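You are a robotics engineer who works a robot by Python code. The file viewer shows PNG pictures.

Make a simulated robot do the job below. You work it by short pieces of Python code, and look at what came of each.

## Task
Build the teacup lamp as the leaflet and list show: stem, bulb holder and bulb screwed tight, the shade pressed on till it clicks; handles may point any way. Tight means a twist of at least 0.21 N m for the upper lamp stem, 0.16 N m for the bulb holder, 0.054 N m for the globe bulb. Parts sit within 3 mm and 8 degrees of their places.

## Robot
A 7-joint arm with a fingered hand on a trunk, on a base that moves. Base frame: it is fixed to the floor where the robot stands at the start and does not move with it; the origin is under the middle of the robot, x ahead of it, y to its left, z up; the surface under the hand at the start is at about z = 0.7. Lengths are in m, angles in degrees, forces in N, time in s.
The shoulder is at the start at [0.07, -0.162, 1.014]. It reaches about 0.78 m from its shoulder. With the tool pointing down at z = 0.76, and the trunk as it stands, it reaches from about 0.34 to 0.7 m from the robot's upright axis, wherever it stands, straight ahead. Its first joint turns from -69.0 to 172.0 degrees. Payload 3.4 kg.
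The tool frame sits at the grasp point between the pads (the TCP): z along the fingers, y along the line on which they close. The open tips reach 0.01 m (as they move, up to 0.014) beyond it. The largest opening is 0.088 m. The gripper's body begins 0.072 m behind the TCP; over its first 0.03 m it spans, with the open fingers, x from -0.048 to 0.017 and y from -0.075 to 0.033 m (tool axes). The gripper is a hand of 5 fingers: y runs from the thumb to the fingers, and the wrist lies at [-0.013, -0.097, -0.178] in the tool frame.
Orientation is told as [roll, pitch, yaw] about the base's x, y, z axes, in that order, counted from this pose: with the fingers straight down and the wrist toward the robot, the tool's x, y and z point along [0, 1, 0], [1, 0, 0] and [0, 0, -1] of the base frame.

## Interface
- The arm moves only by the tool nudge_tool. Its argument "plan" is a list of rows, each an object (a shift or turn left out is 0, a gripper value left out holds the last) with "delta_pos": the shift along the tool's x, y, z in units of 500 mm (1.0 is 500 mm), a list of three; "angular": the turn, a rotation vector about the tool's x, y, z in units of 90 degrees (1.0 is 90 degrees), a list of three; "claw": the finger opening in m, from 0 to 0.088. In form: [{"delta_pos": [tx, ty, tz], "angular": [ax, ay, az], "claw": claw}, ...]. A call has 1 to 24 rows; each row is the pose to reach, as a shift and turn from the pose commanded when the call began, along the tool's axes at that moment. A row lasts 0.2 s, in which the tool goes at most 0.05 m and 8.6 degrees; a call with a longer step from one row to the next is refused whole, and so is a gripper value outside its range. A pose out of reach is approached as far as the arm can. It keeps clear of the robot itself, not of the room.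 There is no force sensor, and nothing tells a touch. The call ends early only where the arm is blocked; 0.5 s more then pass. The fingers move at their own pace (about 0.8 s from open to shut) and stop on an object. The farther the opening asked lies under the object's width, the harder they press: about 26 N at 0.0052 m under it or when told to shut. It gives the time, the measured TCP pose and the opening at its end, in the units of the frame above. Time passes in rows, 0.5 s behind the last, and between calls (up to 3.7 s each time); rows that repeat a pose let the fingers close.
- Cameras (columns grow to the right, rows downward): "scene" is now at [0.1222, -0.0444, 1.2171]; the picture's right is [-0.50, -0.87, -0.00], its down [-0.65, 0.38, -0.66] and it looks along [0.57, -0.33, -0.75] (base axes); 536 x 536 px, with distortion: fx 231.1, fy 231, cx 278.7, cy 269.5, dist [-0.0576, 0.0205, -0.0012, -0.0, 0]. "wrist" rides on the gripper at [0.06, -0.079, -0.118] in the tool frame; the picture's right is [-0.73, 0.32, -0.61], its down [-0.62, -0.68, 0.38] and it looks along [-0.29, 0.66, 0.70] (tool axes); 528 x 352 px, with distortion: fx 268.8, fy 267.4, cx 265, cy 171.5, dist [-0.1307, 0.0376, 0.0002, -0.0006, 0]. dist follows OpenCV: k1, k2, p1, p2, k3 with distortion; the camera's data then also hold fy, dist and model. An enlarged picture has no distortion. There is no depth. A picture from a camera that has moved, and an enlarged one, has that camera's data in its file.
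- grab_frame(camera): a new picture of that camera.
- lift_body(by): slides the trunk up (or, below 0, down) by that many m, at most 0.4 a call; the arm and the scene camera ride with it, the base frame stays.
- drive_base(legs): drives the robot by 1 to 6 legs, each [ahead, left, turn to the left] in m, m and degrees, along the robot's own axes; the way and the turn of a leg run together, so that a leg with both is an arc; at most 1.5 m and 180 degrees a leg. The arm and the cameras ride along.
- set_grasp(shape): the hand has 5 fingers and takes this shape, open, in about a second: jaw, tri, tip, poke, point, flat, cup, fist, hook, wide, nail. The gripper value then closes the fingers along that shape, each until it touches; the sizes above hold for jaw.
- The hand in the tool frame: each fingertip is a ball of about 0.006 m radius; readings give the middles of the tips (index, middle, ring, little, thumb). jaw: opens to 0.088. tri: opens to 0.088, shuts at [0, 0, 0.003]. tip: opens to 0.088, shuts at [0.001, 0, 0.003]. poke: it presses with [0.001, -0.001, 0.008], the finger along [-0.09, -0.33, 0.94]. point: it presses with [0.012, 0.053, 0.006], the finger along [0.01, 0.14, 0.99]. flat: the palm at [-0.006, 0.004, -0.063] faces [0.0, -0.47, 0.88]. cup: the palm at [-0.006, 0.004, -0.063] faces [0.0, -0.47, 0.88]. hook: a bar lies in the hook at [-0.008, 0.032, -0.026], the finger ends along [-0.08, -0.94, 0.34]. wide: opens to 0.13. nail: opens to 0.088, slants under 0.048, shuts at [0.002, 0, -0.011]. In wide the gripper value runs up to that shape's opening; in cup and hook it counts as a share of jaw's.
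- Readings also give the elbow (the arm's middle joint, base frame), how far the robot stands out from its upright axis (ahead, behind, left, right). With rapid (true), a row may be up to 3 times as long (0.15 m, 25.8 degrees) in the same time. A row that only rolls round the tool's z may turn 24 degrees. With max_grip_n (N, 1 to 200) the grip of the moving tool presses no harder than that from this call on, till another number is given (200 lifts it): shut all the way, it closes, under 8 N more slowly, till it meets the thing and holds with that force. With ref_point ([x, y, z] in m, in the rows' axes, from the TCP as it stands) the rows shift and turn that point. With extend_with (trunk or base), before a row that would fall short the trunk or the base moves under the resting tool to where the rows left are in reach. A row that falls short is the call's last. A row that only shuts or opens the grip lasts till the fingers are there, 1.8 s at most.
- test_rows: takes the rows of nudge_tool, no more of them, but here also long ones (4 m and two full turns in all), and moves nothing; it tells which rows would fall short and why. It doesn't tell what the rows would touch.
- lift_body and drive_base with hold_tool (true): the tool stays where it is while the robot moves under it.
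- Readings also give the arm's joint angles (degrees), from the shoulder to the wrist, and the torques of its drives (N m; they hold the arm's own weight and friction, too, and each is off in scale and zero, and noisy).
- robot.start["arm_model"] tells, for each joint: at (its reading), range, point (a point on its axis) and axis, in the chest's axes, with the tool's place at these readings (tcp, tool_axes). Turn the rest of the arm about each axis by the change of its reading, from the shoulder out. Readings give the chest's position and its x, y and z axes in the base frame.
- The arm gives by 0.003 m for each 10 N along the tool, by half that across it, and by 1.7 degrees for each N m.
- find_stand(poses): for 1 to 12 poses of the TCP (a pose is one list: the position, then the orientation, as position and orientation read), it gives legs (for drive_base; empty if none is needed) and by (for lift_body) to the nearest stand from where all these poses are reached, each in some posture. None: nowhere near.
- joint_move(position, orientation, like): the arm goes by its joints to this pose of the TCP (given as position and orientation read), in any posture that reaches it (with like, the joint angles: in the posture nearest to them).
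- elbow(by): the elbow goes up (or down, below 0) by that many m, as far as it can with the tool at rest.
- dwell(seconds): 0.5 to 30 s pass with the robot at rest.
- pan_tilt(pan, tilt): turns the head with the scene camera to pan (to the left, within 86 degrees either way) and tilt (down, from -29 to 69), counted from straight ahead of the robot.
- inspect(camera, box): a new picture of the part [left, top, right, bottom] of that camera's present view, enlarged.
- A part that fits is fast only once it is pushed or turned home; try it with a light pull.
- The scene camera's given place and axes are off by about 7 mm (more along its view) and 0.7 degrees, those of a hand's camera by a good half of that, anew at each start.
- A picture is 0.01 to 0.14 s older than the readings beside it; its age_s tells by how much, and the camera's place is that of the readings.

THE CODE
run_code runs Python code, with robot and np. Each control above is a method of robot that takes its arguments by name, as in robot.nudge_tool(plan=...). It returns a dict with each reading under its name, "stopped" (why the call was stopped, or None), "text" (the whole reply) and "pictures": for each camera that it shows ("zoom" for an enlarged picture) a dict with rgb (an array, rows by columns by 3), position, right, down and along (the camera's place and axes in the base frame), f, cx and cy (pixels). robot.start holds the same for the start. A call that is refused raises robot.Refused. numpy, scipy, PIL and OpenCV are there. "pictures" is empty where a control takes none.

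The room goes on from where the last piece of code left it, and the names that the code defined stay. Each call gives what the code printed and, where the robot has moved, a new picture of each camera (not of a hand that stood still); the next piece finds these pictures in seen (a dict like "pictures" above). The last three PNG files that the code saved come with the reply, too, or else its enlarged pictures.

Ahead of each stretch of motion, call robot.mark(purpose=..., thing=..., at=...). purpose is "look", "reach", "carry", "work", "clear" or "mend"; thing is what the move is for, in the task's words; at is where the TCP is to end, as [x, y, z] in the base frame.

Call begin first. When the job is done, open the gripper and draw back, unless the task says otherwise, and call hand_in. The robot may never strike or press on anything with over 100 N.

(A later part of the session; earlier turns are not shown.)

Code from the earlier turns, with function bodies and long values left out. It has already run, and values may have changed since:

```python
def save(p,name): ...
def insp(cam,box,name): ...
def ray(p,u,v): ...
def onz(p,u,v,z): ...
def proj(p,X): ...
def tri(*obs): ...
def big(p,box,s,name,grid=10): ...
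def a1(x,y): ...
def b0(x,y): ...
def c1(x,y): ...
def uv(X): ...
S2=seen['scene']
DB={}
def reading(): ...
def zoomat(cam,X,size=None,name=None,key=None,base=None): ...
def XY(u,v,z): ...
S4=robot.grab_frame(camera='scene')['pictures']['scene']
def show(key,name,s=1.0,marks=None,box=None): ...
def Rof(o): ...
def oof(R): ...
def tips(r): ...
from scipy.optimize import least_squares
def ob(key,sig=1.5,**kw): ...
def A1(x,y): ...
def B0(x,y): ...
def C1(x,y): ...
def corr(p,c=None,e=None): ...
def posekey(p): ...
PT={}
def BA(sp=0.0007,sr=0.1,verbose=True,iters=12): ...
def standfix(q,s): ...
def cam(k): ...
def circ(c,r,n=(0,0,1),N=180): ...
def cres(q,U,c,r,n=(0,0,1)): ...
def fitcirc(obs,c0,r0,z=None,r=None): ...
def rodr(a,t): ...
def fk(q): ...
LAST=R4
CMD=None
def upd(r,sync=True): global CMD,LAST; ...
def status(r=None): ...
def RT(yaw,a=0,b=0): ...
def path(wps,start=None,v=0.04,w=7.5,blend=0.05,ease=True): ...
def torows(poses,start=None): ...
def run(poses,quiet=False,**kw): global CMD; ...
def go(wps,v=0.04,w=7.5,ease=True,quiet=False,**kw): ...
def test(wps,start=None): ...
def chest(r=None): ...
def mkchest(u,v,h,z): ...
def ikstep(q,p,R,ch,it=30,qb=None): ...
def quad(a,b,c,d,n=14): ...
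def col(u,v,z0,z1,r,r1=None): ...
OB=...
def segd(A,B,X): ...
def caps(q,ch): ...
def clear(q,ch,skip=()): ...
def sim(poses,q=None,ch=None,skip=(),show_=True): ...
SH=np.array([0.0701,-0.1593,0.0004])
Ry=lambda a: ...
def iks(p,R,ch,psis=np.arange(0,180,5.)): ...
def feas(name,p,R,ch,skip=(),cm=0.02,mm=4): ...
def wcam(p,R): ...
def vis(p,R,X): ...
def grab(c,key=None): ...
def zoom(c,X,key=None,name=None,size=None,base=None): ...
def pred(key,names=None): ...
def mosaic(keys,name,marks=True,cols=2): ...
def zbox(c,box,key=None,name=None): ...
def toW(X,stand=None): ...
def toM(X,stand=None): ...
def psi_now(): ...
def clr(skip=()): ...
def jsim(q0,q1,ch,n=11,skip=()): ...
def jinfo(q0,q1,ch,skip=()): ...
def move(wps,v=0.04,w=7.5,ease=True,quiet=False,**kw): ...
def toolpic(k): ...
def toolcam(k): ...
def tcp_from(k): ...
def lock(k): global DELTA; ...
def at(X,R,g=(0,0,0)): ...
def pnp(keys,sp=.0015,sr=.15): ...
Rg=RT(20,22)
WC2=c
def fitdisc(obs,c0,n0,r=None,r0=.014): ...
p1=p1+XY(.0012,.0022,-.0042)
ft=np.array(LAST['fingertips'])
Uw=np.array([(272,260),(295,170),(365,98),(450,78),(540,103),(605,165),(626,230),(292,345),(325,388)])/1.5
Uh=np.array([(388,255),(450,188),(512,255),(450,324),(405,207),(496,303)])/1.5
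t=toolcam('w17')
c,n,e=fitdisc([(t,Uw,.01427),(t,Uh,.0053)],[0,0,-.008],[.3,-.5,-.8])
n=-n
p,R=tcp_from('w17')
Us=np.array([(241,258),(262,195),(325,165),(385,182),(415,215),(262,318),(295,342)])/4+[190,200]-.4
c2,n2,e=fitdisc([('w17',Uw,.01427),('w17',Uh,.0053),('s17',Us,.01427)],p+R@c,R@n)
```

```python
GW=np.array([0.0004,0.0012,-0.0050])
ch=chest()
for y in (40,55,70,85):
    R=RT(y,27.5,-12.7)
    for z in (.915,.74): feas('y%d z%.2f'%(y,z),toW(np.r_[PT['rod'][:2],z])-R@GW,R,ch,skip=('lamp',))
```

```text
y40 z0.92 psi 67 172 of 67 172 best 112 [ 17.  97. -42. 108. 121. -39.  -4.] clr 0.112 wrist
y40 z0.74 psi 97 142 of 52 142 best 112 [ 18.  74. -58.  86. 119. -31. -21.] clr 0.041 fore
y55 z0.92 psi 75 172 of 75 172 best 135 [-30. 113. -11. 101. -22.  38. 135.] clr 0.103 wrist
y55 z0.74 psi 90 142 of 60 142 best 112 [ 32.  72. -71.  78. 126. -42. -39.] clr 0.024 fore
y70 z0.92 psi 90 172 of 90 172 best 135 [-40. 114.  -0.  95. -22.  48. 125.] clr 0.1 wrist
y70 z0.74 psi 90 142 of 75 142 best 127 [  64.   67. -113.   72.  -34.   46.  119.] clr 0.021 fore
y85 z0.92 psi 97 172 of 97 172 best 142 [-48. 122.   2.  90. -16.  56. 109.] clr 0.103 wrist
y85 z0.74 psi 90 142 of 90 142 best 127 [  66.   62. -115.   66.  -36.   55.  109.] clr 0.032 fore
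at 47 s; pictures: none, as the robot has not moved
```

```python
Rr=RT(50,27.5,-12.7);rod=PT['rod']
move([(XY(.77,.13,.85),RT(25,23,-3)),(XY(.68,.02,.93),RT(42,26,-10)),(at(rod+[0,0,.02],Rr,GW),Rr)],v=.035);clr(('lamp',));print(LAST['fingertips'])
W18=grab('wrist','W18');S18=grab('scene','S18');zoom('wrist',rod+[0,0,.005],'w18',base=W18,size=130);zoom('scene',rod,'s18',base=S18)
mosaic(['w18','s18'],'a.png');print(pred('W18'))
```

```text
t 49.8 stop None pos [ 0.5694 -0.2524  0.9154] uv [ 0.6208 -0.05    0.9154] ori [27.9, 12.5, 30.5] grip 0.0 tip
  q [87.1, 92.3, -105.2, 104.7, 117.7, -52.1, -10.4] tq [3.95, 0.26, 4.32, -0.05, 0.34, 0.2, -0.02] elbow uv [ 0.4534 -0.3068  1.165 ] base [0.1572, 0.0117, 10.5] chest z 1.1731
  meas-cmd mm [-2.3 -0.7 -0.3] deg [ 0.44  0.03 -0.29]
  psi 103.0 {}
[[0.0015, 0.0019, 0.0027], [-0.0074, -0.0021, -0.0473], [-0.0211, -0.0054, -0.0528], [-0.0312, -0.0056, -0.0561], [0.0002, -0.0052, 0.0028]]
w18 {'disc': (192.5, 345.7), 'rod': (263.4, 183.8)}
s18 {'bulb': (224.7, 181.2), 'colh': (62.6, 181.2), 'disc': (157.1, 444.7), 'hold': (235.7, 103.6), 'rBR': (278.3, 112.4), 'rFR': (268.3, 310.6), 'rod': (267.1, 271.8), 'sl4': (58.4, 48.2), 'footBL': (422.2, 277.8)}
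{'bulb': (377.0, 231.6), 'colh': (342.8, 186.0), 'disc': (246.3, 265.9), 'hold': (416.1, 220.4), 'listBL': (37.4, 181.6), 'peg1': (289.0, 91.0), 'peg2': (301.1, 114.7), 'pinkh': (74.8, 117.7), 'rBL': (332.6, 75.1), 'rBR': (432.8, 245.6), 'rFR': (345.0, 283.6), 'rod': (263.9, 226.6), 'sl1': (334.8, 70.3), 'sl2': (354.5, 84.4), 'sl3': (366.3, 119.3), 'sl4': (384.2, 148.4), 'stem': (460.4, 135.5), 'tabBL': (321.5, 31.9), 'tabFL': (34.6, 71.9), 'rFL': (259.5, 87.2), 'footBL': (406.3, 335.8)}
at 50 s; pictures: scene, wrist, a.png
```

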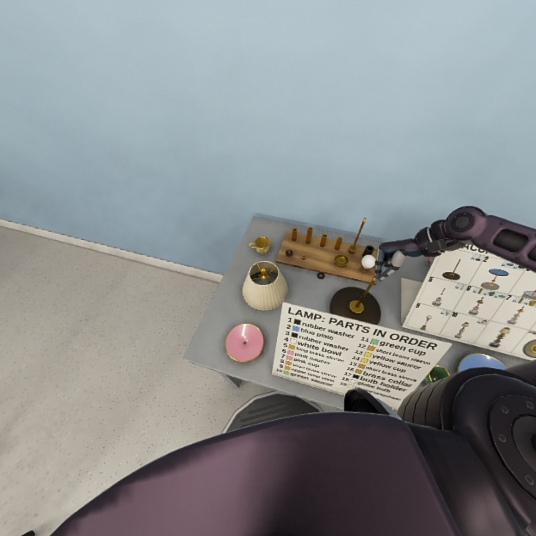

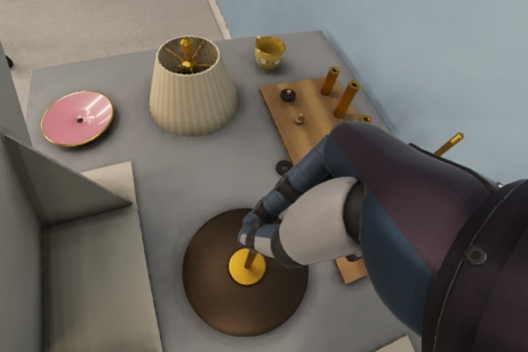

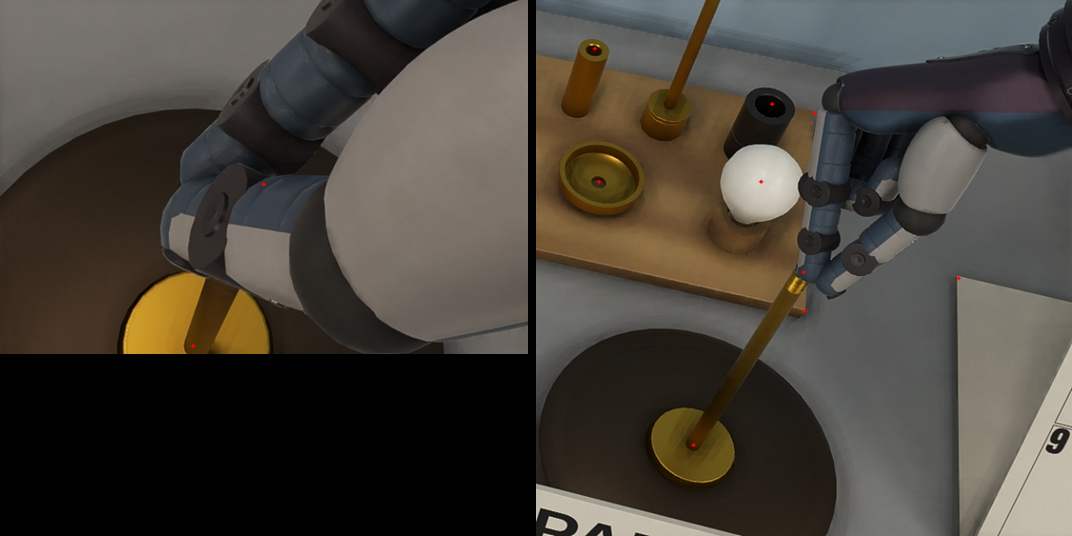

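```python
ob('s18',rod=(267,274),colh=(63,182),hold=(234,105),disc=(158,446),footBL=(422,278),sl4=(57,50),rFR=(268,311))
ob('W18',.7,disc=(245.5,266),peg1=(288.5,91),peg2=(300.5,115),pinkh=(80,120),sl1=(334,70.5),sl2=(354,85),stem=(460,135.5),rFL=(259,87))
ob('w18',disc=(196,347))
BA(sp=.0008,sr=.12)
X,e=tri((cam('S18'),321,274),(cam('W18'),285,168));print(uv(X),e)
zoom('scene',X,'s18w',base=S18);zoom('wrist',X,'w18w',base=W18);zbox('wrist',[0,110,180,352],'w18l');zoom('wrist',PT['pinkh'],'w18p',base=W18,size=100);zoom('wrist',XY(.63,.25,.78),'w18s',base=W18,size=170)
mosaic(['s18w','w18w'],'a.png');mosaic(['w18p','w18s','w18l'],'b.png')
p,R=tcp_from('w18')
def backx(k,u,v,x0,p=p,R=R):
    o,d=ray(cam(k),u,v);o=R.T@(o-p);d=R.T@d;return o+d*(x0-o[0])/d[0]
show('s18','c.png',s=4,box=(240,60,460,310),marks=proj(cam('s18'),p+np.array(LAST['fingertips'])@R.T))
for n,(u,v,x0) in dict(iMCP=(297,97,.008),iPIP=(281,188,.005),iDIP=(280,241,.003),mDIP=(332,201,-.008),tCMC=(429,130,0),tMCP=(384,215,0),tIP=(324,262,0)).items(): print(n,backx('s18',u,v,x0))
```

```text
cost 101.3 464
scene [  1.   -4.  -14.3] [-0.11 -0.34 -0.98] sd [1.3 1.2 1.1] [0.1  0.11 0.12]
wrist [ 0.9 -2.4 -4.7] [-0.07  0.13  0.03] sd [0.7 0.7 1. ] [0.11 0.09 0.11]
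stands {0: array([-0., -0., -0.]), 1: array([0.0008, 0.    , 0.0011])}
W0 rms 0.76 [ 0.4 -0.4 -0.3] [0.05 0.07 0.05] [('gcup', [0.3, 1.8])]
W12 rms 0.62 [ 0.7  0.2 -0.2] [-0.02  0.03  0.08] [('peg1', [0.1, -1.6])]
[0.7343 0.0792 0.7062] [0.0023, 0.0023]
s18w {'colh': (383.0, 193.2), 'disc': (480.1, 462.9), 'listTL': (40.3, 432.9), 'peg1': (77.4, 134.7), 'peg2': (164.5, 153.8), 'rBL': (63.0, 11.2), 'sl1': (110.5, 3.8), 'sl3': (287.2, 39.1), 'sl4': (378.2, 57.4)}
w18w {}
w18p {'pinkh': (278.5, 185.8)}
w18s {'rFL': (466.2, 256.7)}
w18l {'colh': (499.6, 108.6), 'disc': (373.5, 214.8), 'listBL': (78.2, 105.2), 'peg2': (444.6, 15.1), 'pinkh': (142.0, 17.9), 'rFR': (505.5, 240.5), 'rod': (396.6, 162.0)}
iMCP [ 0.008   0.0273 -0.066 ]
iPIP [ 0.005   0.0156 -0.0295]
iDIP [ 0.003   0.0055 -0.0094]
mDIP [-0.008  -0.0002 -0.032 ]
tCMC [ 0.     -0.0215 -0.0779]
tMCP [ 0.     -0.0239 -0.0408]
tIP [ 0.     -0.0134 -0.0113]
at 50 s; pictures: a.png, b.png, c.png
```

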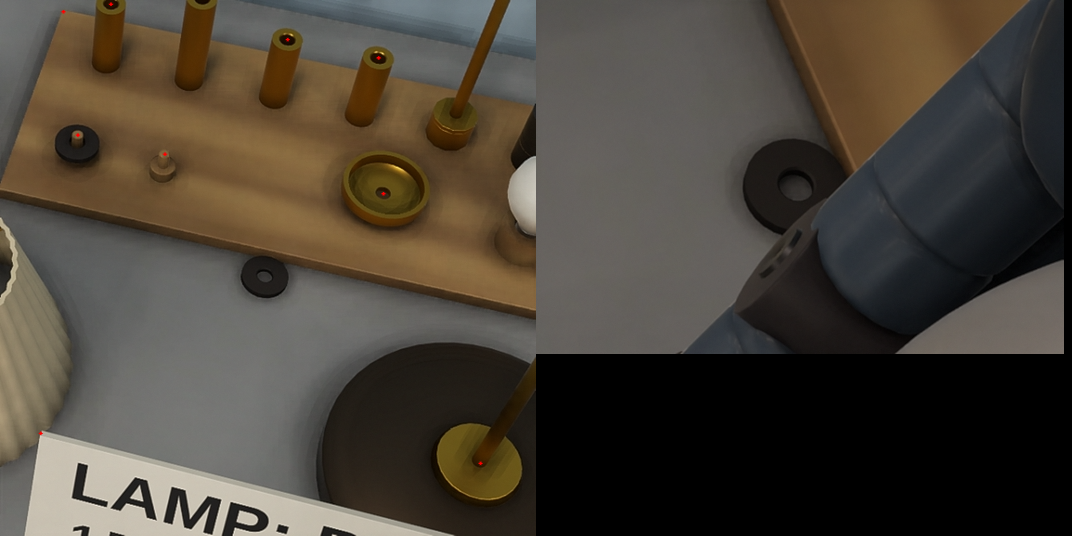

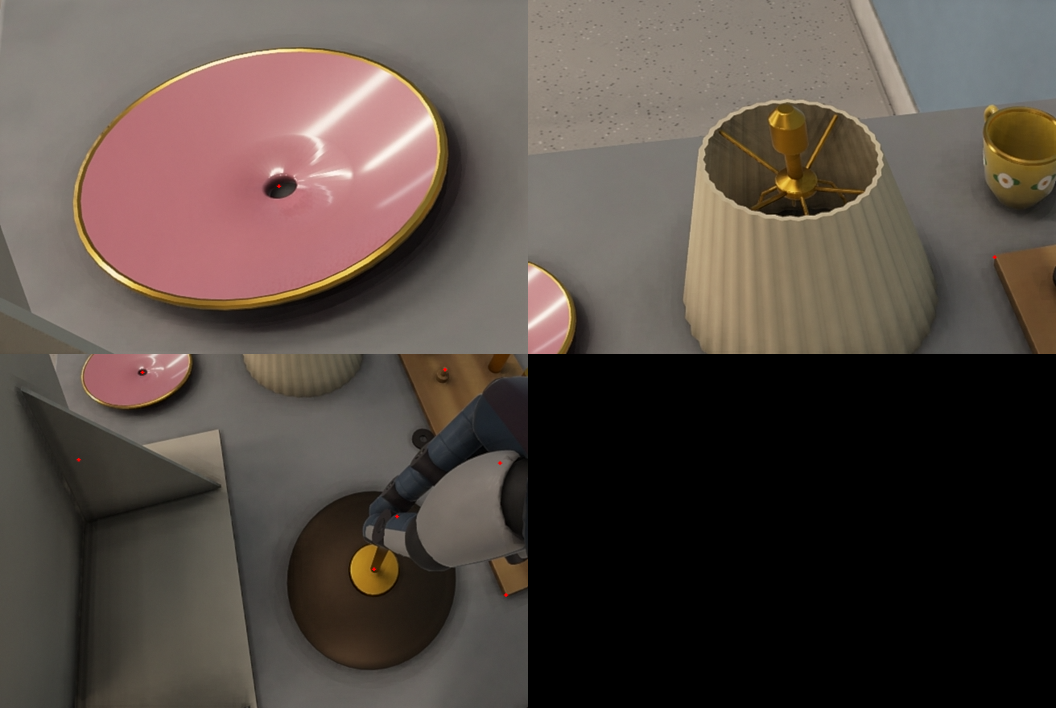

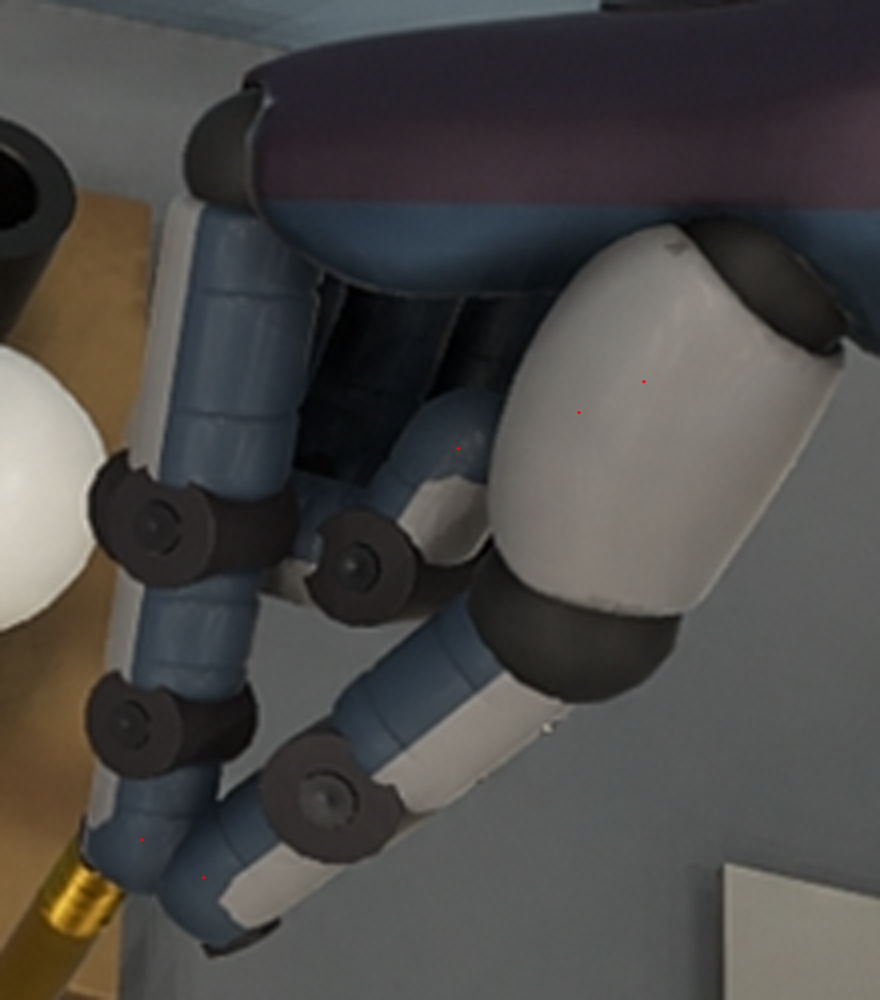

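```python
o={'s18w':[(241,276),(265,256),(289,277),(265,296)],'w18w':[(211,185),(255,139),(303,165),(225,220)]}
c,r_,e=fitcirc(o,X,.0143,r=.01427);print('washer',uv(c),e);WA=c
ob('w18p',pinkh=(280,187));ob('w18s',rFL=(467,258))
o={'w18p':[(74,205),(130,98),(305,47),(415,90),(447,165),(380,258),(220,305),(115,275)],'s4_shade':[(160,475),(268,375),(343,450),(185,408),(310,515)]}
c,r_,e=fitcirc(o,PT['pinkh'],.057);print('pink rim',uv(c),r_,e)
o={'w18s':[(175,158),(262,100),(356,158),(280,219),(205,200)],'s4_shade':[(228,140),(305,75),(367,125),(290,188)]}
c,r_,e=fitcirc(o,XY(.63,.25,.8),.045);print('shade top',uv(c),r_,e)
print('knob',uv(tri((cam('w18s'),260,112),(cam('s4_shade'),292,108))[0]))
print('list foot',uv(onz(cam('w18l'),219,76,.7)),uv(onz(cam('w18l'),256,340,.7)),'rack edge',uv(onz(cam('w18w'),240,0,.71)),uv(onz(cam('w18w'),325,165,.71)))
OB['lamp']=col(.629,-.049,.72,.90,.005)
GN=np.array([0.0012,-0.0015,-0.0118])
for vv,h in ((.063,29.8),(.15,29.8),(.22,20)):
  ch=mkchest(.144,vv,h,1.172);print('--',vv,h)
  for y in (85,95,-85):
    R=RT(y);feas('y%d'%y,WA+[0,0,.003]-R@GN,R,ch,cm=.015)
  for y in (70,-40):
    R=RT(y);feas(' rod y%d'%y,PT['rod']-R@GN,R,ch,skip=('lamp',))
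```

```text
washer [0.7336 0.0794 0.702 ] 0.00033304211931868555
pink rim [0.434  0.2539 0.7134] 0.056825853717889716 0.000759173474876079
shade top [0.6273 0.2515 0.8   ] 0.045425904671295765 0.0007792186473841574
knob [0.6264 0.2506 0.8252]
list foot [0.5079 0.1537 0.7   ] [ 0.5086 -0.1098  0.7   ] rack edge [0.746  0.1329 0.71  ] [0.7494 0.0774 0.71  ]
-- 0.063 29.8
y85 none 35
y95 psi 142 150 of 22 150 best 142 [  66.   35. -133.   36.    5.   46.   66.] clr 0.016 fore
y-85 psi 127 142 of 127 142 best 135 [  68.   13. -135.   31.   95.  -74.  143.] clr 0.051 fore
 rod y70 psi 60 172 of 60 172 best 105 [  88.   96. -111.  115.  101.  -36.  -33.] clr 0.071 cam
 rod y-40 psi 135 150 of 135 150 best 142 [-51. 132.   8. 132.  51. -69. 158.] clr 0.08 wrist
-- 0.15 29.8
y85 psi 150 150 of 30 150 best 150 [  68.   46. -138.   44.   15.   42.   60.] clr 0.017 fore
y95 psi 135 150 of 37 150 best 135 [  60.   44. -118.   33.   -8.   54.   63.] clr 0.015 fore
y-85 psi 120 142 of 120 142 best 135 [  71.   29. -133.   52.   85.  -69.  150.] clr 0.051 fore
 rod y70 psi 67 172 of 67 172 best 112 [ 69. 104. -97. 106. 124. -38. -63.] clr 0.071 cam
 rod y-40 psi 127 165 of 127 165 best 135 [-27. 113. -16. 132.  40. -68. 141.] clr 0.081 wrist
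-- 0.22 20
y85 none 0
y95 none 0
y-85 psi 112 142 of 112 142 best 135 [  71.   25. -134.   48.   83.  -67.  143.] clr 0.051 fore
 rod y70 psi 75 172 of 75 172 best 127 [-10. 103. -27.  94. -28.  39.  91.] clr 0.071 cam
 rod y-40 psi 112 165 of 112 165 best 135 [-33. 115. -10. 125.  40. -60. 132.] clr 0.081 wrist
at 50 s; pictures: none, as the robot has not moved
```

```python
OB['shade']=np.vstack([col(.627,.2515,.698,.80,.08,.0455),col(.627,.2515,.80,.826,.01)])
ch=chest();GI=np.array([0.0,0.0476,0.0013])
for y in (-20,0,15):
    R=RT(y,0,-15);feas('drag y%d'%y,WA+[0,0,.003]-R@GI,R,ch);feas('   end',XY(.705,.085,.705)-R@GI,R,ch)
for uu,vv in ((.705,.085),(.71,.10)):
  for y in (-20,0,15,30):
    R=RT(y);feas('nail %.3f %.3f y%d'%(uu,vv,y),XY(uu,vv,.705)-R@GN,R,ch)
```

```text
drag y-20 psi 82 135 of 75 135 best 120 [  76.   40. -124.   84.   54.  -54.  118.] clr 0.048 cam
   end psi 82 135 of 82 135 best 120 [  77.   40. -126.   91.   51.  -57.  125.] clr 0.039 cam
drag y0 psi 90 135 of 52 135 best 112 [  69.   48. -113.   87.   46.  -51.   95.] clr 0.037 fore
   end psi 82 135 of 60 135 best 112 [  69.   48. -115.   94.   42.  -54.  102.] clr 0.043 fore
drag y15 psi 112 135 of 37 135 best 112 [  67.   52. -110.   87.   47.  -44.   77.] clr 0.022 fore
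   end psi 97 135 of 45 135 best 112 [  68.   52. -112.   94.   41.  -47.   85.] clr 0.027 fore
nail 0.705 0.085 y-20 none 26
nail 0.705 0.085 y0 psi 112 135 of 0 135 best 112 [  62.   45. -112.   86.   20.  -54.  114.] clr 0.022 fore
nail 0.705 0.085 y15 none 19
nail 0.705 0.085 y30 none 27
nail 0.710 0.100 y-20 none 27
nail 0.710 0.100 y0 psi 90 135 of 0 135 best 112 [  63.   42. -113.   83.   22.  -54.  113.] clr 0.024 cam
nail 0.710 0.100 y15 psi 127 135 of 0 135 best 127 [  72.   41. -130.   83.   17.  -40.  117.] clr 0.023 fore
nail 0.710 0.100 y30 none 28
at 50 s; pictures: none, as the robot has not moved
```

```python
print('left leg foot',uv(onz(cam('S0'),191,410,0)),uv(onz(cam('S1'),207,420,0)),uv(onz(cam('S4'),226,372,0)),uv(onz(cam('S2'),333,487,0)))
print('right legs',uv(onz(cam('S4'),388,385,0)),uv(onz(cam('S1'),371,385,0)))
big(S4,(370,330,536,400),5,'a.png');big(S2,(300,400,420,520),5,'b.png')
def feas2(p,R,ch,skip=(),mm=6):
    out=[]
    for ps_,q,m in iks(p,R,ch,np.arange(45,170,15.)):
        if m>=mm and q[1]<90: out.append((int(ps_),round(float(min(clear(q,ch,skip).values())[0]),3),int(m)))
    return sorted(set(out))
for u0,vv,h,z in ((.144,.17,30,1.172),(.144,.17,45,1.172),(.144,.17,45,1.22),(.144,.17,60,1.2),(.10,.30,45,1.15),(.10,.30,30,1.15)):
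  ch=mkchest(u0,vv,h,z);print('--',u0,vv,h,z,uv(ch[0]+ch[1]@SH))
  for y in (90,-88):
    R=RT(y);print(y,feas2(WA+[0,0,.003]-R@GN,R,ch))
```

```text
left leg foot [0.3789 0.3649 0.    ] [0.3763 0.3593 0.    ] [0.3749 0.3659 0.    ] [0.3721 0.362  0.    ]
right legs [ 0.3889 -0.6272  0.    ] [ 0.3956 -0.6396  0.    ]
-- 0.144 0.17 30 1.172 [0.2844 0.0671 1.1724]
90 [(45, -0.015, 7), (60, -0.015, 12), (75, -0.012, 17), (90, -0.007, 22), (105, -0.001, 26), (105, -0.0, 26), (120, 0.006, 9), (120, 0.006, 29), (135, 0.013, 30), (150, 0.019, 12)]
-88 [(135, 0.055, 11)]
-- 0.144 0.17 45 1.172 [0.3062 0.1069 1.1724]
90 [(60, -0.016, 10), (75, -0.013, 16), (90, -0.007, 22), (105, 0.001, 27), (120, 0.01, 12), (120, 0.01, 30), (135, 0.019, 32), (150, 0.026, 29), (165, 0.026, 6)]
-88 [(135, 0.055, 12)]
-- 0.144 0.17 45 1.22 [0.3062 0.1069 1.2204]
90 []
-88 [(120, 0.055, 10), (135, 0.055, 16), (150, 0.055, 11)]
-- 0.144 0.17 60 1.2 [0.317  0.1511 1.2004]
90 [(60, 0.014, 8), (75, 0.014, 12), (90, 0.016, 15), (105, 0.018, 18), (105, 0.019, 18), (120, 0.022, 11), (120, 0.022, 21), (135, 0.026, 22), (150, 0.026, 22), (165, 0.026, 7), (165, 0.026, 21)]
-88 [(120, 0.055, 8), (135, 0.055, 16), (150, 0.055, 15), (150, 0.055, 24)]
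-- 0.1 0.3 45 1.15 [0.2622 0.2369 1.1504]
90 []
-88 [(120, 0.055, 11), (135, 0.055, 18), (150, 0.055, 13)]
-- 0.1 0.3 30 1.15 [0.2404 0.1971 1.1504]
90 []
-88 [(120, 0.044, 10), (135, 0.055, 16)]
at 50 s; pictures: a.png, b.png
```

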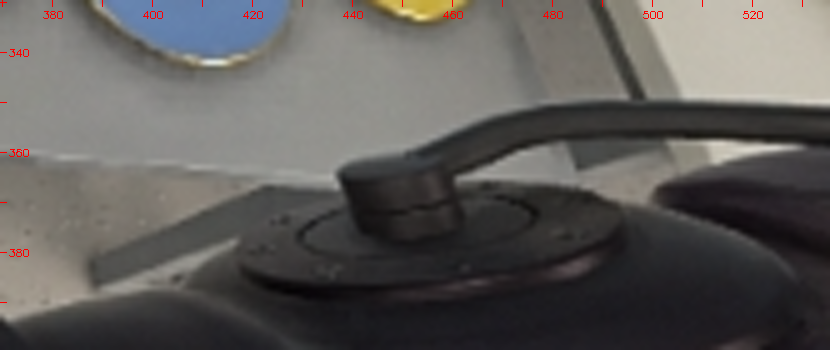

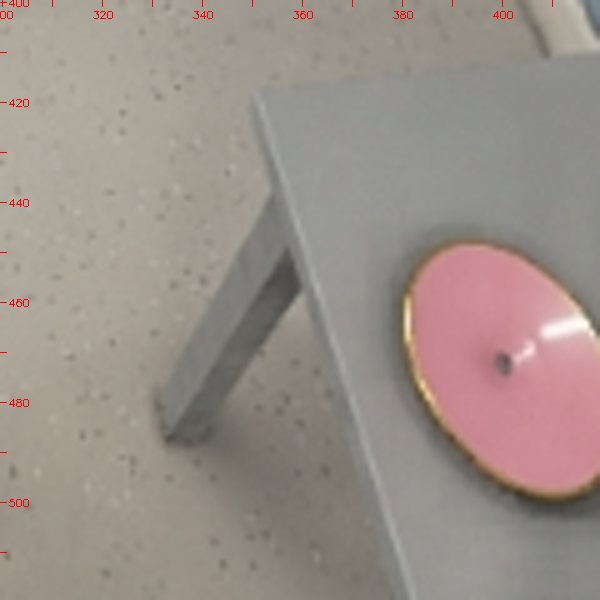

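```python
for z in (1.24,1.27):
  ch=mkchest(.144,.063,29.8,z);print('--',z)
  for y in (-10,10):
    R=RT(y,0,-15);print('drag',y,feas2(WA+[0,0,.003]-R@GI,R,ch),feas2(XY(.705,.09,.705)-R@GI,R,ch))
  for y in (0,15,30):
    R=RT(y);print('nail',y,feas2(XY(.705,.09,.705)-R@GN,R,ch))
  for y in (15,40,70):
    R=RT(y);print('rod',y,feas2(PT['rod']-R@GN,R,ch,('lamp',)))
```

```text
-- 1.24
drag -10 [(45, -0.015, 12), (60, 0.01, 15), (75, 0.039, 12), (75, 0.039, 19), (90, 0.046, 19), (90, 0.046, 24), (105, 0.052, 26), (105, 0.052, 30), (120, 0.052, 27), (135, 0.052, 10)] [(45, -0.025, 9), (60, 0.0, 12), (75, 0.03, 10), (75, 0.03, 16), (90, 0.043, 16), (90, 0.043, 21), (105, 0.043, 22), (105, 0.043, 26), (120, 0.043, 25), (135, 0.043, 8)]
drag 10 [(45, -0.018, 19), (60, 0.006, 10), (60, 0.006, 22), (75, 0.021, 16), (75, 0.021, 27), (90, 0.025, 21), (90, 0.025, 33), (105, 0.03, 25), (105, 0.03, 39), (120, 0.037, 28), (120, 0.037, 30), (135, 0.042, 12)] [(45, -0.028, 16), (60, -0.004, 7), (60, -0.004, 20), (75, 0.025, 12), (75, 0.025, 24), (90, 0.036, 16), (90, 0.036, 29), (105, 0.04, 20), (105, 0.041, 35), (120, 0.046, 21), (120, 0.046, 28), (135, 0.052, 10)]
nail 0 [(45, -0.041, 30), (60, -0.021, 30), (75, 0.005, 30), (90, 0.029, 32), (105, 0.034, 33), (120, 0.034, 29), (135, 0.034, 12)]
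nail 15 [(45, -0.042, 39), (60, -0.022, 40), (75, 0.003, 41), (90, 0.018, 43), (105, 0.019, 45), (120, 0.023, 32), (135, 0.029, 14)]
nail 30 [(45, -0.039, 45), (60, -0.02, 7), (60, -0.02, 48), (75, 0.002, 6), (75, 0.002, 52), (90, -0.001, 55), (105, -0.0, 54), (120, 0.003, 35), (135, 0.008, 17)]
rod 15 [(60, 0.065, 10), (75, 0.065, 11), (75, 0.065, 17), (90, 0.065, 9), (90, 0.065, 18), (105, 0.065, 18)]
rod 40 [(45, 0.047, 6), (60, 0.06, 17), (75, 0.06, 24), (90, 0.06, 11), (90, 0.06, 24), (105, 0.06, 24)]
rod 70 [(60, 0.067, 10), (75, 0.071, 23), (90, 0.071, 27), (90, 0.071, 36), (105, 0.071, 28), (105, 0.071, 36)]
-- 1.27
drag -10 [(45, 0.005, 19), (60, 0.025, 21), (75, 0.047, 11), (75, 0.047, 25), (90, 0.052, 19), (90, 0.053, 29), (105, 0.052, 25), (105, 0.052, 34), (120, 0.052, 29), (135, 0.052, 12)] [(45, -0.008, 15), (60, 0.013, 18), (75, 0.035, 8), (75, 0.035, 21), (90, 0.043, 15), (90, 0.043, 25), (105, 0.043, 21), (105, 0.043, 31), (120, 0.043, 26), (120, 0.043, 27), (135, 0.043, 10)]
drag 10 [(45, 0.002, 25), (60, 0.021, 9), (60, 0.021, 29), (75, 0.028, 15), (75, 0.028, 33), (90, 0.03, 21), (90, 0.03, 38), (105, 0.034, 25), (105, 0.034, 43), (120, 0.039, 28), (120, 0.039, 32), (135, 0.044, 15)] [(45, -0.011, 22), (60, 0.009, 6), (60, 0.009, 25), (75, 0.032, 11), (75, 0.032, 29), (90, 0.041, 15), (90, 0.041, 34), (105, 0.045, 19), (105, 0.045, 39), (120, 0.049, 21), (120, 0.049, 30), (135, 0.054, 12)]
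nail 0 [(45, -0.025, 37), (60, -0.008, 37), (75, 0.011, 37), (90, 0.029, 38), (105, 0.034, 39), (120, 0.034, 31), (135, 0.034, 14)]
nail 15 [(45, -0.025, 45), (60, -0.008, 47), (75, 0.011, 48), (90, 0.025, 49), (105, 0.025, 50), (120, 0.028, 34), (135, 0.033, 17)]
nail 30 [(45, -0.02, 46), (60, -0.004, 9), (60, -0.004, 52), (75, 0.007, 7), (75, 0.007, 52), (90, 0.005, 52), (105, 0.006, 52), (120, 0.008, 37), (135, 0.012, 19)]
rod 15 [(45, 0.061, 8), (45, 0.061, 9), (60, 0.065, 8), (60, 0.065, 15), (75, 0.065, 7), (75, 0.065, 21), (90, 0.065, 22), (105, 0.065, 22), (120, 0.065, 22)]
rod 40 [(45, 0.058, 7), (45, 0.059, 11), (60, 0.06, 21), (75, 0.06, 28), (90, 0.06, 10), (90, 0.06, 28), (105, 0.06, 22), (105, 0.06, 28), (120, 0.06, 6), (120, 0.06, 28)]
rod 70 [(60, 0.071, 13), (75, 0.071, 26), (90, 0.071, 31), (90, 0.071, 38), (105, 0.071, 31), (105, 0.071, 40), (120, 0.071, 38), (120, 0.071, 40)]
at 50 s; pictures: none, as the robot has not moved
```

```python
robot.mark(purpose="mend",thing="rubber washer that fell by the rack",at=toW(WA).round(3).tolist())
upd(robot.lift_body(by=0.10));upd(robot.set_grasp(shape='nail'));print(LAST['fingertips'])
GI=np.array(LAST['fingertips'][0]);Rd=RT(0,0,-15);DELTA=toW(WA)-WA
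move([(XY(.66,.06,.93),RT(12,6,-15)),(at(WA+[0,0,.10],Rd,GI),Rd)],max_grip_n=200);clr()
```

```text
[[0.0006, 0.0459, 0.0033], [-0.0066, -0.0035, -0.0391], [-0.0209, -0.0059, -0.0478], [-0.0308, -0.0071, -0.0522], [0.0001, -0.0479, 0.0021]]
t 55.4 stop None pos [ 0.6772 -0.1519  0.8152] uv [0.6893 0.0805 0.8152] ori [0.2, 14.9, -19.0] grip 0.0879 nail
  q [69.7, 47.4, -114.1, 87.0, 46.1, -49.9, 96.2] tq [10.82, 2.78, 3.67, 0.7, -0.33, -0.11, 0.01] elbow uv [ 0.5676 -0.1199  1.184 ] base [0.1572, 0.0117, 10.5] chest z 1.2712
  meas-cmd mm [ 0.6  2.  -1.8] deg [ 0.15 -0.16  0.25]
  psi 114.0 {'lamp': (0.083, 'wrist')}
at 55 s; pictures: scene, wrist
```

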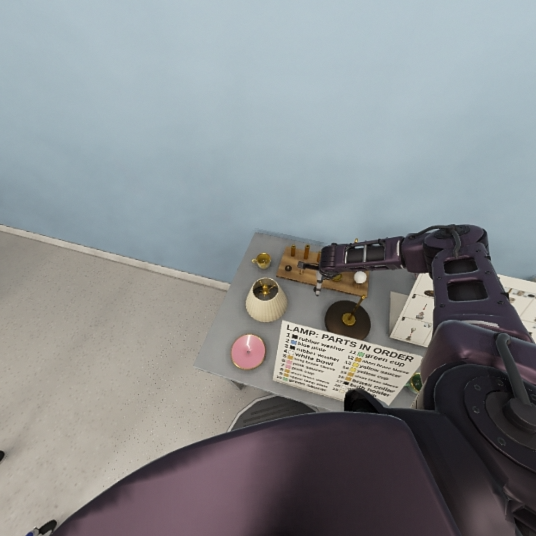

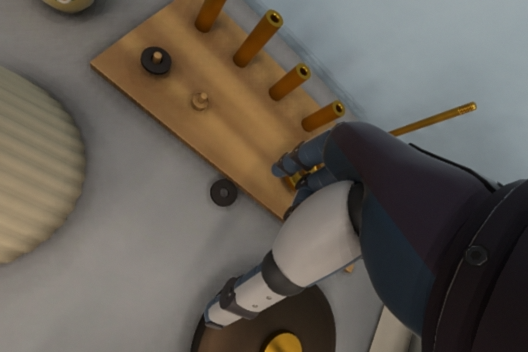

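```python
W19=grab('wrist','W19');zoom('wrist',WA,'w19a',base=W19);zbox('wrist',[135,0,345,140],'w19b')
mosaic(['w19a','w19b'],'a.png');print(proj(cam('w19a'),WA))
```

```text
w19a {}
w19b {'peg1': (72.0, 146.3), 'peg2': (186.5, 248.8), 'sl2': (350.6, 59.2), 'sl3': (415.7, 191.2), 'sl4': (496.9, 278.4)}
[268.2398 179.8103]
at 55 s; pictures: a.png
```

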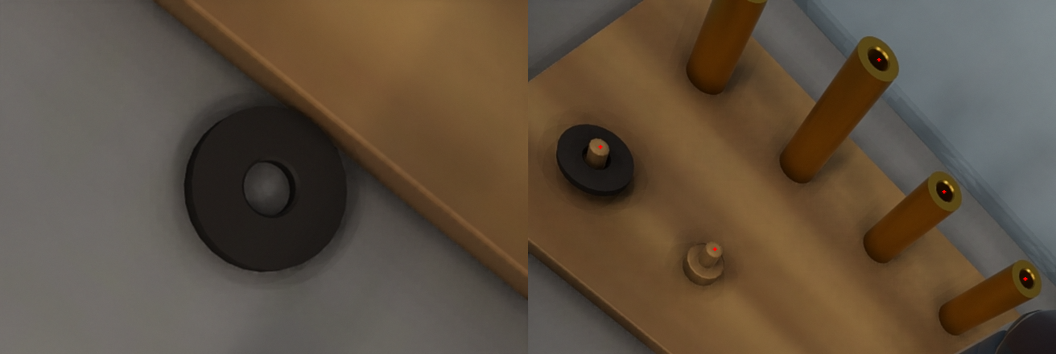

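```python
ob('w19b',peg1=(71,146),peg2=(185,249),sl2=(350,59),sl3=(416,190),sl4=(498,278));ob('w19a',wa=(270,187));ob('s18w',wa=(265,276));ob('w18w',wa=(260,184))
BA(sp=.0008,sr=.12,verbose=False);print(uv(PT['wa']));WA=PT['wa'].copy();lock('w19a')
pa=at(WA+XY(-.0012,0,.003),Rd,GI);pb=pa+XY(-.037,.008,0)
move([(pa+[0,0,.015],Rd,None,.035),(pa,Rd,None,.008)],quiet=True);clr();status()
zbox('wrist',[215,125,345,212],'w20');show('w20','a.png')
```

```text
[0.7318 0.0791 0.705 ]
delta mm [-0.4 -0.6  1.9] rot [ 0.    0.23 -0.22]
  psi 118.0 {'list': (0.093, 'fore'), 'shade': (0.066, 'cam'), 'lamp': (0.054, 'fore')}
t 57.3 stop None pos [ 0.676  -0.1525  0.7233] uv [0.6884 0.0795 0.7233] ori [0.1, 14.8, -19.0] grip 0.0879 nail
  q [57.8, 36.8, -114.3, 65.4, 43.8, -37.7, 96.8] tq [10.59, 3.0, 2.46, -0.28, -0.1, -0.07, 0.04] elbow uv [ 0.5508 -0.0784  1.1222] base [0.1572, 0.0117, 10.5] chest z 1.2725
  meas-cmd mm [ 1.9  1.1 -1.7] deg [ 0.03 -0.22  0.27]
at 57 s; pictures: scene, wrist, a.png
```

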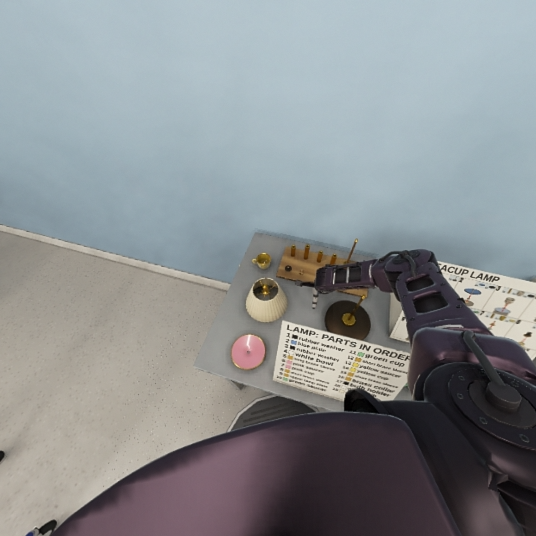

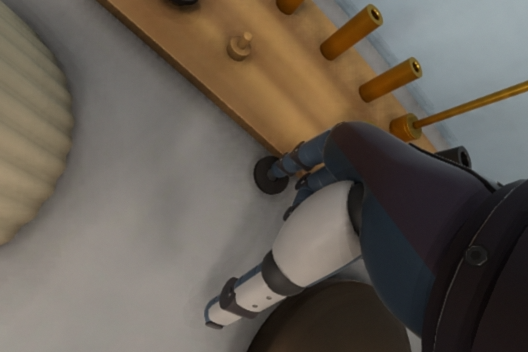

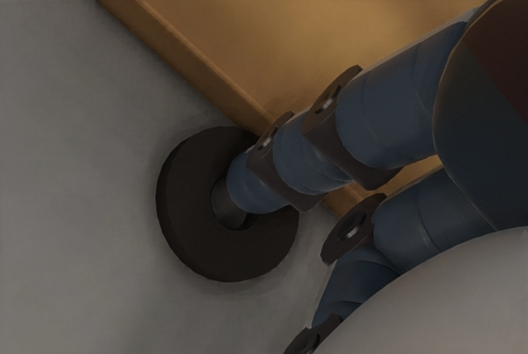

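```python
t=toolcam('w20');Rm=Rof(LAST['orientation']);up=Rm.T@[0,0,1.]
def fitflat(q,Us,c0,n):
    f=lambda c: np.concatenate([cres(q,U,c,r,n) for U,r in Us])
    s=least_squares(f,c0,x_scale=.001);return s.x,np.sqrt((s.fun**2).mean())
c,e=fitflat(t,[([(165,195),(178,152),(220,126),(175,240),(200,271),(238,282),(280,263),(298,225)],.01427),([(210,200),(218,223),(236,230)],.0051)],GI,up)
ft=np.array(LAST['fingertips']);print(c,e,ft[0],'tip - washer top, uv',uv(Rm@(ft[0]-c)),proj(t,ft[0]))
zoom('scene',WA,'s20');show('s20','a.png',s=2)
```

```text
[-0.0006  0.0477  0.0091] 0.00016768785944572758 [-0.0001  0.0488  0.0028] tip - washer top, uv [0.0026 0.0005 0.0058] [255.9386 184.2757]
at 57 s; pictures: a.png
```

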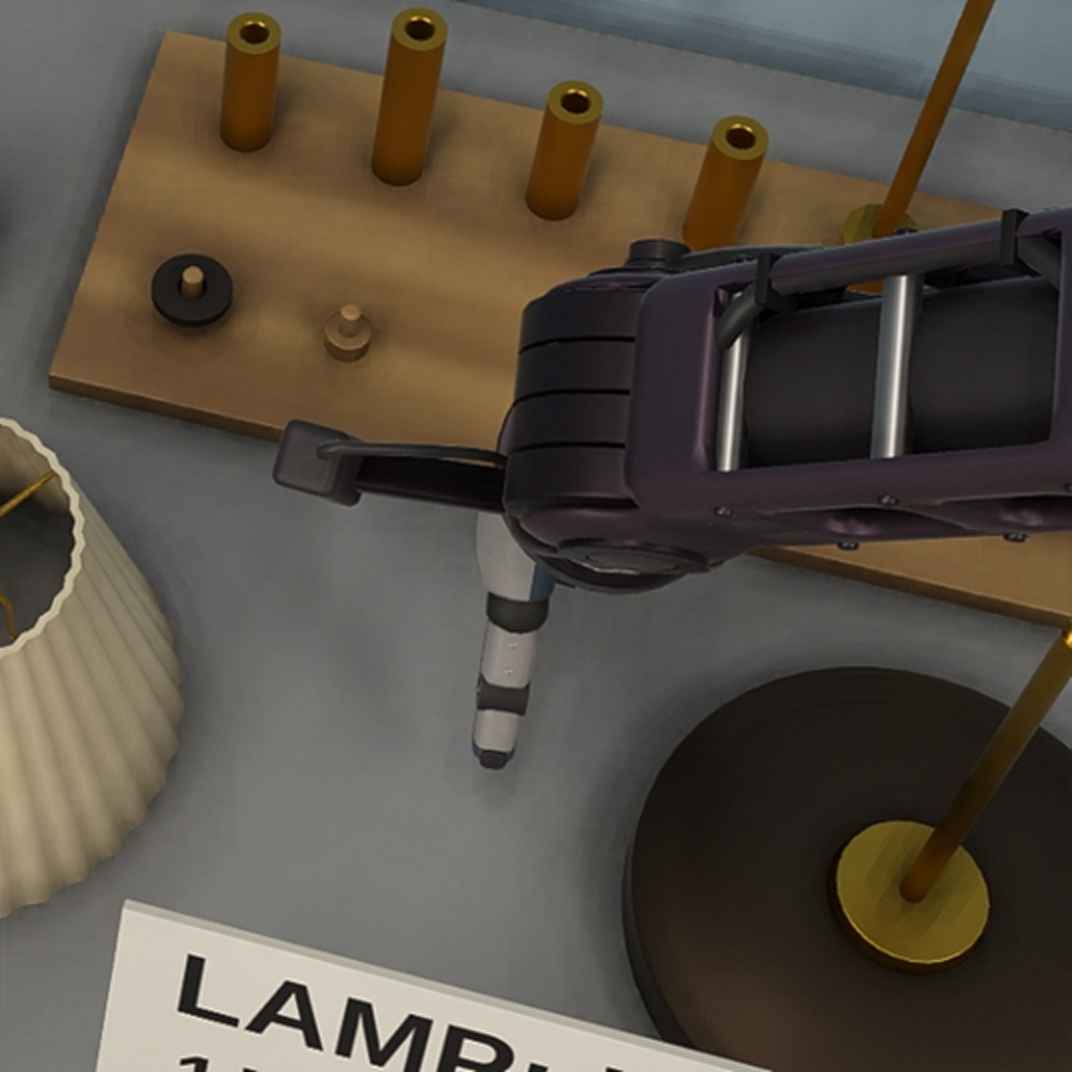

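```python
pa2=pa+XY(-.003,-.0005,-.0035);pb=pa2+XY(-.038,.008,0)
run([(pa2,Rd,None)]+path([(pb,Rd)],start=(pa2,Rd),v=.01),quiet=True)
Rn=RT(3);WB=WA+XY(-.036,.008,-.003)
move([(pb+[0,0,.02],Rd,None),(at(WB+[0,0,.016],Rn,GN),Rn,0.040)],v=.015,w=5);clr();print(LAST['fingertips'])
W21=grab('wrist','W21');zoom('wrist',WB,'w21',base=W21,size=130);show('w21','a.png',s=1.5)
```

```text
t 61.2 stop None pos [ 0.6863 -0.1495  0.7092] uv [0.6971 0.0857 0.7092] ori [0.0, 0.2, -16.0] grip 0.0408 nail
  q [51.0, 34.9, -111.1, 65.1, 13.0, -42.8, 117.6] tq [9.34, 2.93, 2.7, -0.07, -0.29, -0.2, -0.04] elbow uv [ 0.5364 -0.0774  1.0964] base [0.1572, 0.0117, 10.5] chest z 1.273
  meas-cmd mm [0.1 0.4 1. ] deg [0.06 0.19 0.3 ]
  psi 115.0 {'list': (0.055, 'fore'), 'shade': (0.046, 'cam'), 'lamp': (0.046, 'fore')}
[[0.0012, 0.0258, -0.0103], [-0.0066, -0.0035, -0.0391], [-0.0213, -0.0063, -0.0468], [-0.0306, -0.0065, -0.0512], [0.0014, -0.0268, -0.0117]]
at 61 s; pictures: scene, wrist, a.png
```

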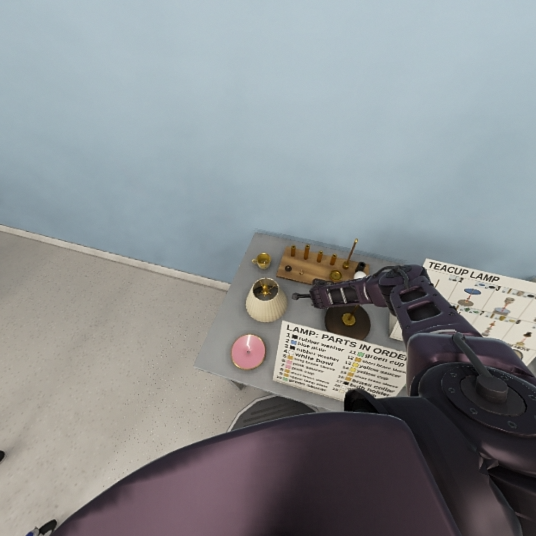

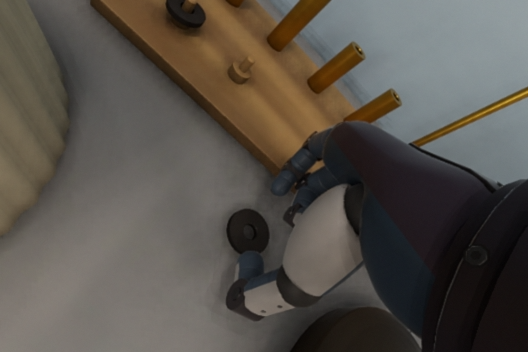

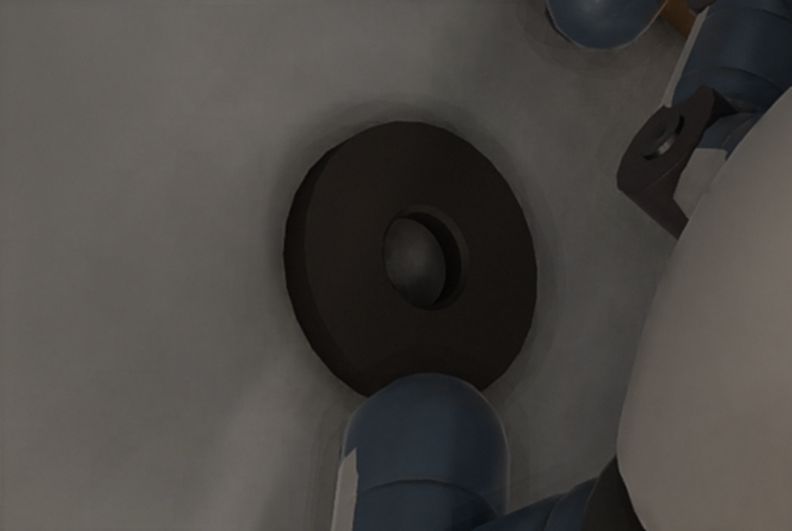

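```python
t=toolcam('w21');Rm=Rof(LAST['orientation']);up=Rm.T@[0,0,1.]
U=np.array([(304,225),(320,165),(405,121),(470,148),(520,210),(537,285),(520,357),(320,315),(350,365)])/1.5
c,e=fitflat(t,[(U,.01427)],[0,0,.005],up);ft=np.array(LAST['fingertips']);mid=(ft[0]+ft[4])/2
print(c,e,mid,uv(Rm@(mid-c)));p,R=tcp_from('w21');print('washer top map',uv(p+R@c))
for dz in (.002,.003,.004): print(dz,cres(t,np.array([(284,255),(295,195),(300,320),(330,365)])/1.5,c-dz*up,.01427,up))
print(proj(t,ft[4])*1.5)
```

```text
[-0.0006 -0.0027  0.0061] 0.00019680483863670616 [ 0.0013 -0.0005 -0.011 ] [0.0021 0.0021 0.0171]
washer top map [0.6964 0.086  0.7043]
0.002 [0.0007 0.0006 0.0005 0.0003]
0.003 [ 0.0002  0.0002 -0.     -0.0002]
0.004 [-0.0003 -0.0002 -0.0005 -0.0007]
[425.3574 439.74  ]
at 61 s; pictures: none, as the robot has not moved
```

```python
p1=CMD[0]+XY(-.0018,-.0023,-.0155)
move([(p1,Rn)],v=.007)
W22=grab('wrist','W22');zbox('wrist',[205,160,335,290],'w22');show('w22','a.png',s=1.5);print(LAST['fingertips'])
t=toolcam('w22');ft=np.array(LAST['fingertips']);print(proj(t,ft[[0,4]])*1.5,proj(t,(ft[0]+ft[4])/2+[0,0,.003])*1.5)
```

```text
t 62.8 stop None pos [ 0.6835 -0.1507  0.6943] uv [0.6949 0.0837 0.6943] ori [-0.2, -0.5, -16.1] grip 0.041 nail
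  q [48.6, 32.9, -110.2, 60.6, 11.2, -41.1, 118.6] tq [5.91, 2.6, 0.96, 0.53, 0.22, -0.05, -0.07] elbow uv [ 0.5305 -0.0712  1.0861] base [0.1572, 0.0117, 10.5] chest z 1.2737
  meas-cmd mm [-0.2  0.8  1.6] deg [-0.33 -0.42  0.2 ]
[[0.0005, 0.0264, -0.0107], [-0.0066, -0.0035, -0.0391], [-0.0213, -0.0063, -0.0468], [-0.0306, -0.0065, -0.0512], [0.0014, -0.0268, -0.0117]]
[[439.2565 102.3218]
 [317.0459 406.7293]] [372.5218 241.4472]
at 63 s; pictures: scene, wrist, a.png
```

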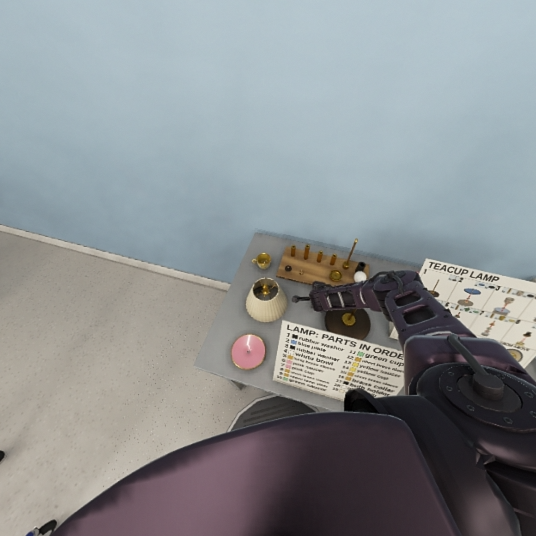

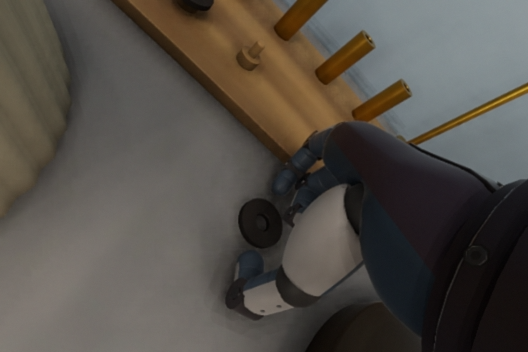

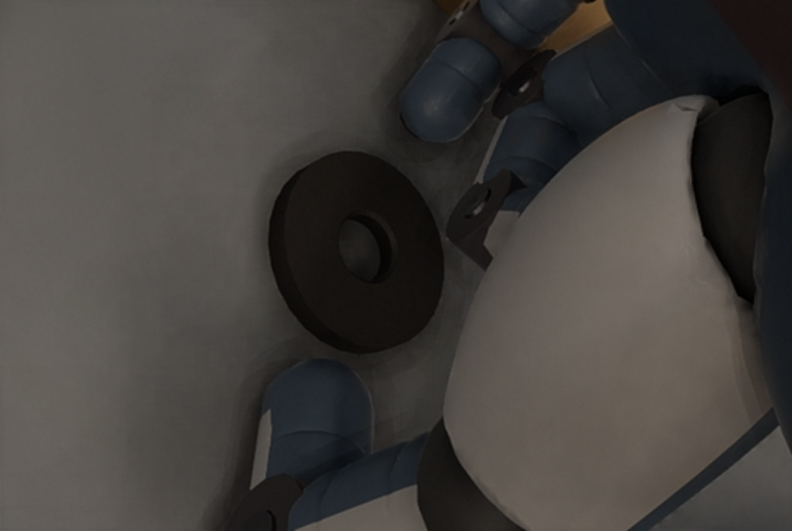

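```python
robot.mark(purpose="carry",thing="rubber washer",at=toW(PT['rod']-[0,0,.03]).round(3).tolist())
run([(p1+[0,0,.0007],Rn,0.0)],max_grip_n=3);print(LAST['fingertips'])
zbox('wrist',[205,175,315,275],'w23');show('w23','a.png',s=1.5)
```

```text
t 63.6 stop None pos [ 0.6853 -0.1513  0.6944] uv [0.6968 0.0837 0.6944] ori [-0.2, -0.4, -16.2] grip 0.0308 nail
  q [48.6, 32.9, -110.2, 60.5, 11.3, -41.1, 118.5] tq [6.9, 2.14, 1.48, 0.39, 0.02, 0.1, -0.02] elbow uv [ 0.5305 -0.0712  1.0861] base [0.1572, 0.0117, 10.5] chest z 1.2731
  meas-cmd mm [1.6 0.2 1. ] deg [-0.3  -0.33  0.1 ]
[[0.0009, 0.0189, -0.0118], [-0.0066, -0.0035, -0.0391], [-0.0213, -0.0063, -0.0468], [-0.0306, -0.0065, -0.0512], [0.0013, -0.0226, -0.0126]]
at 64 s; pictures: scene, wrist, a.png
```

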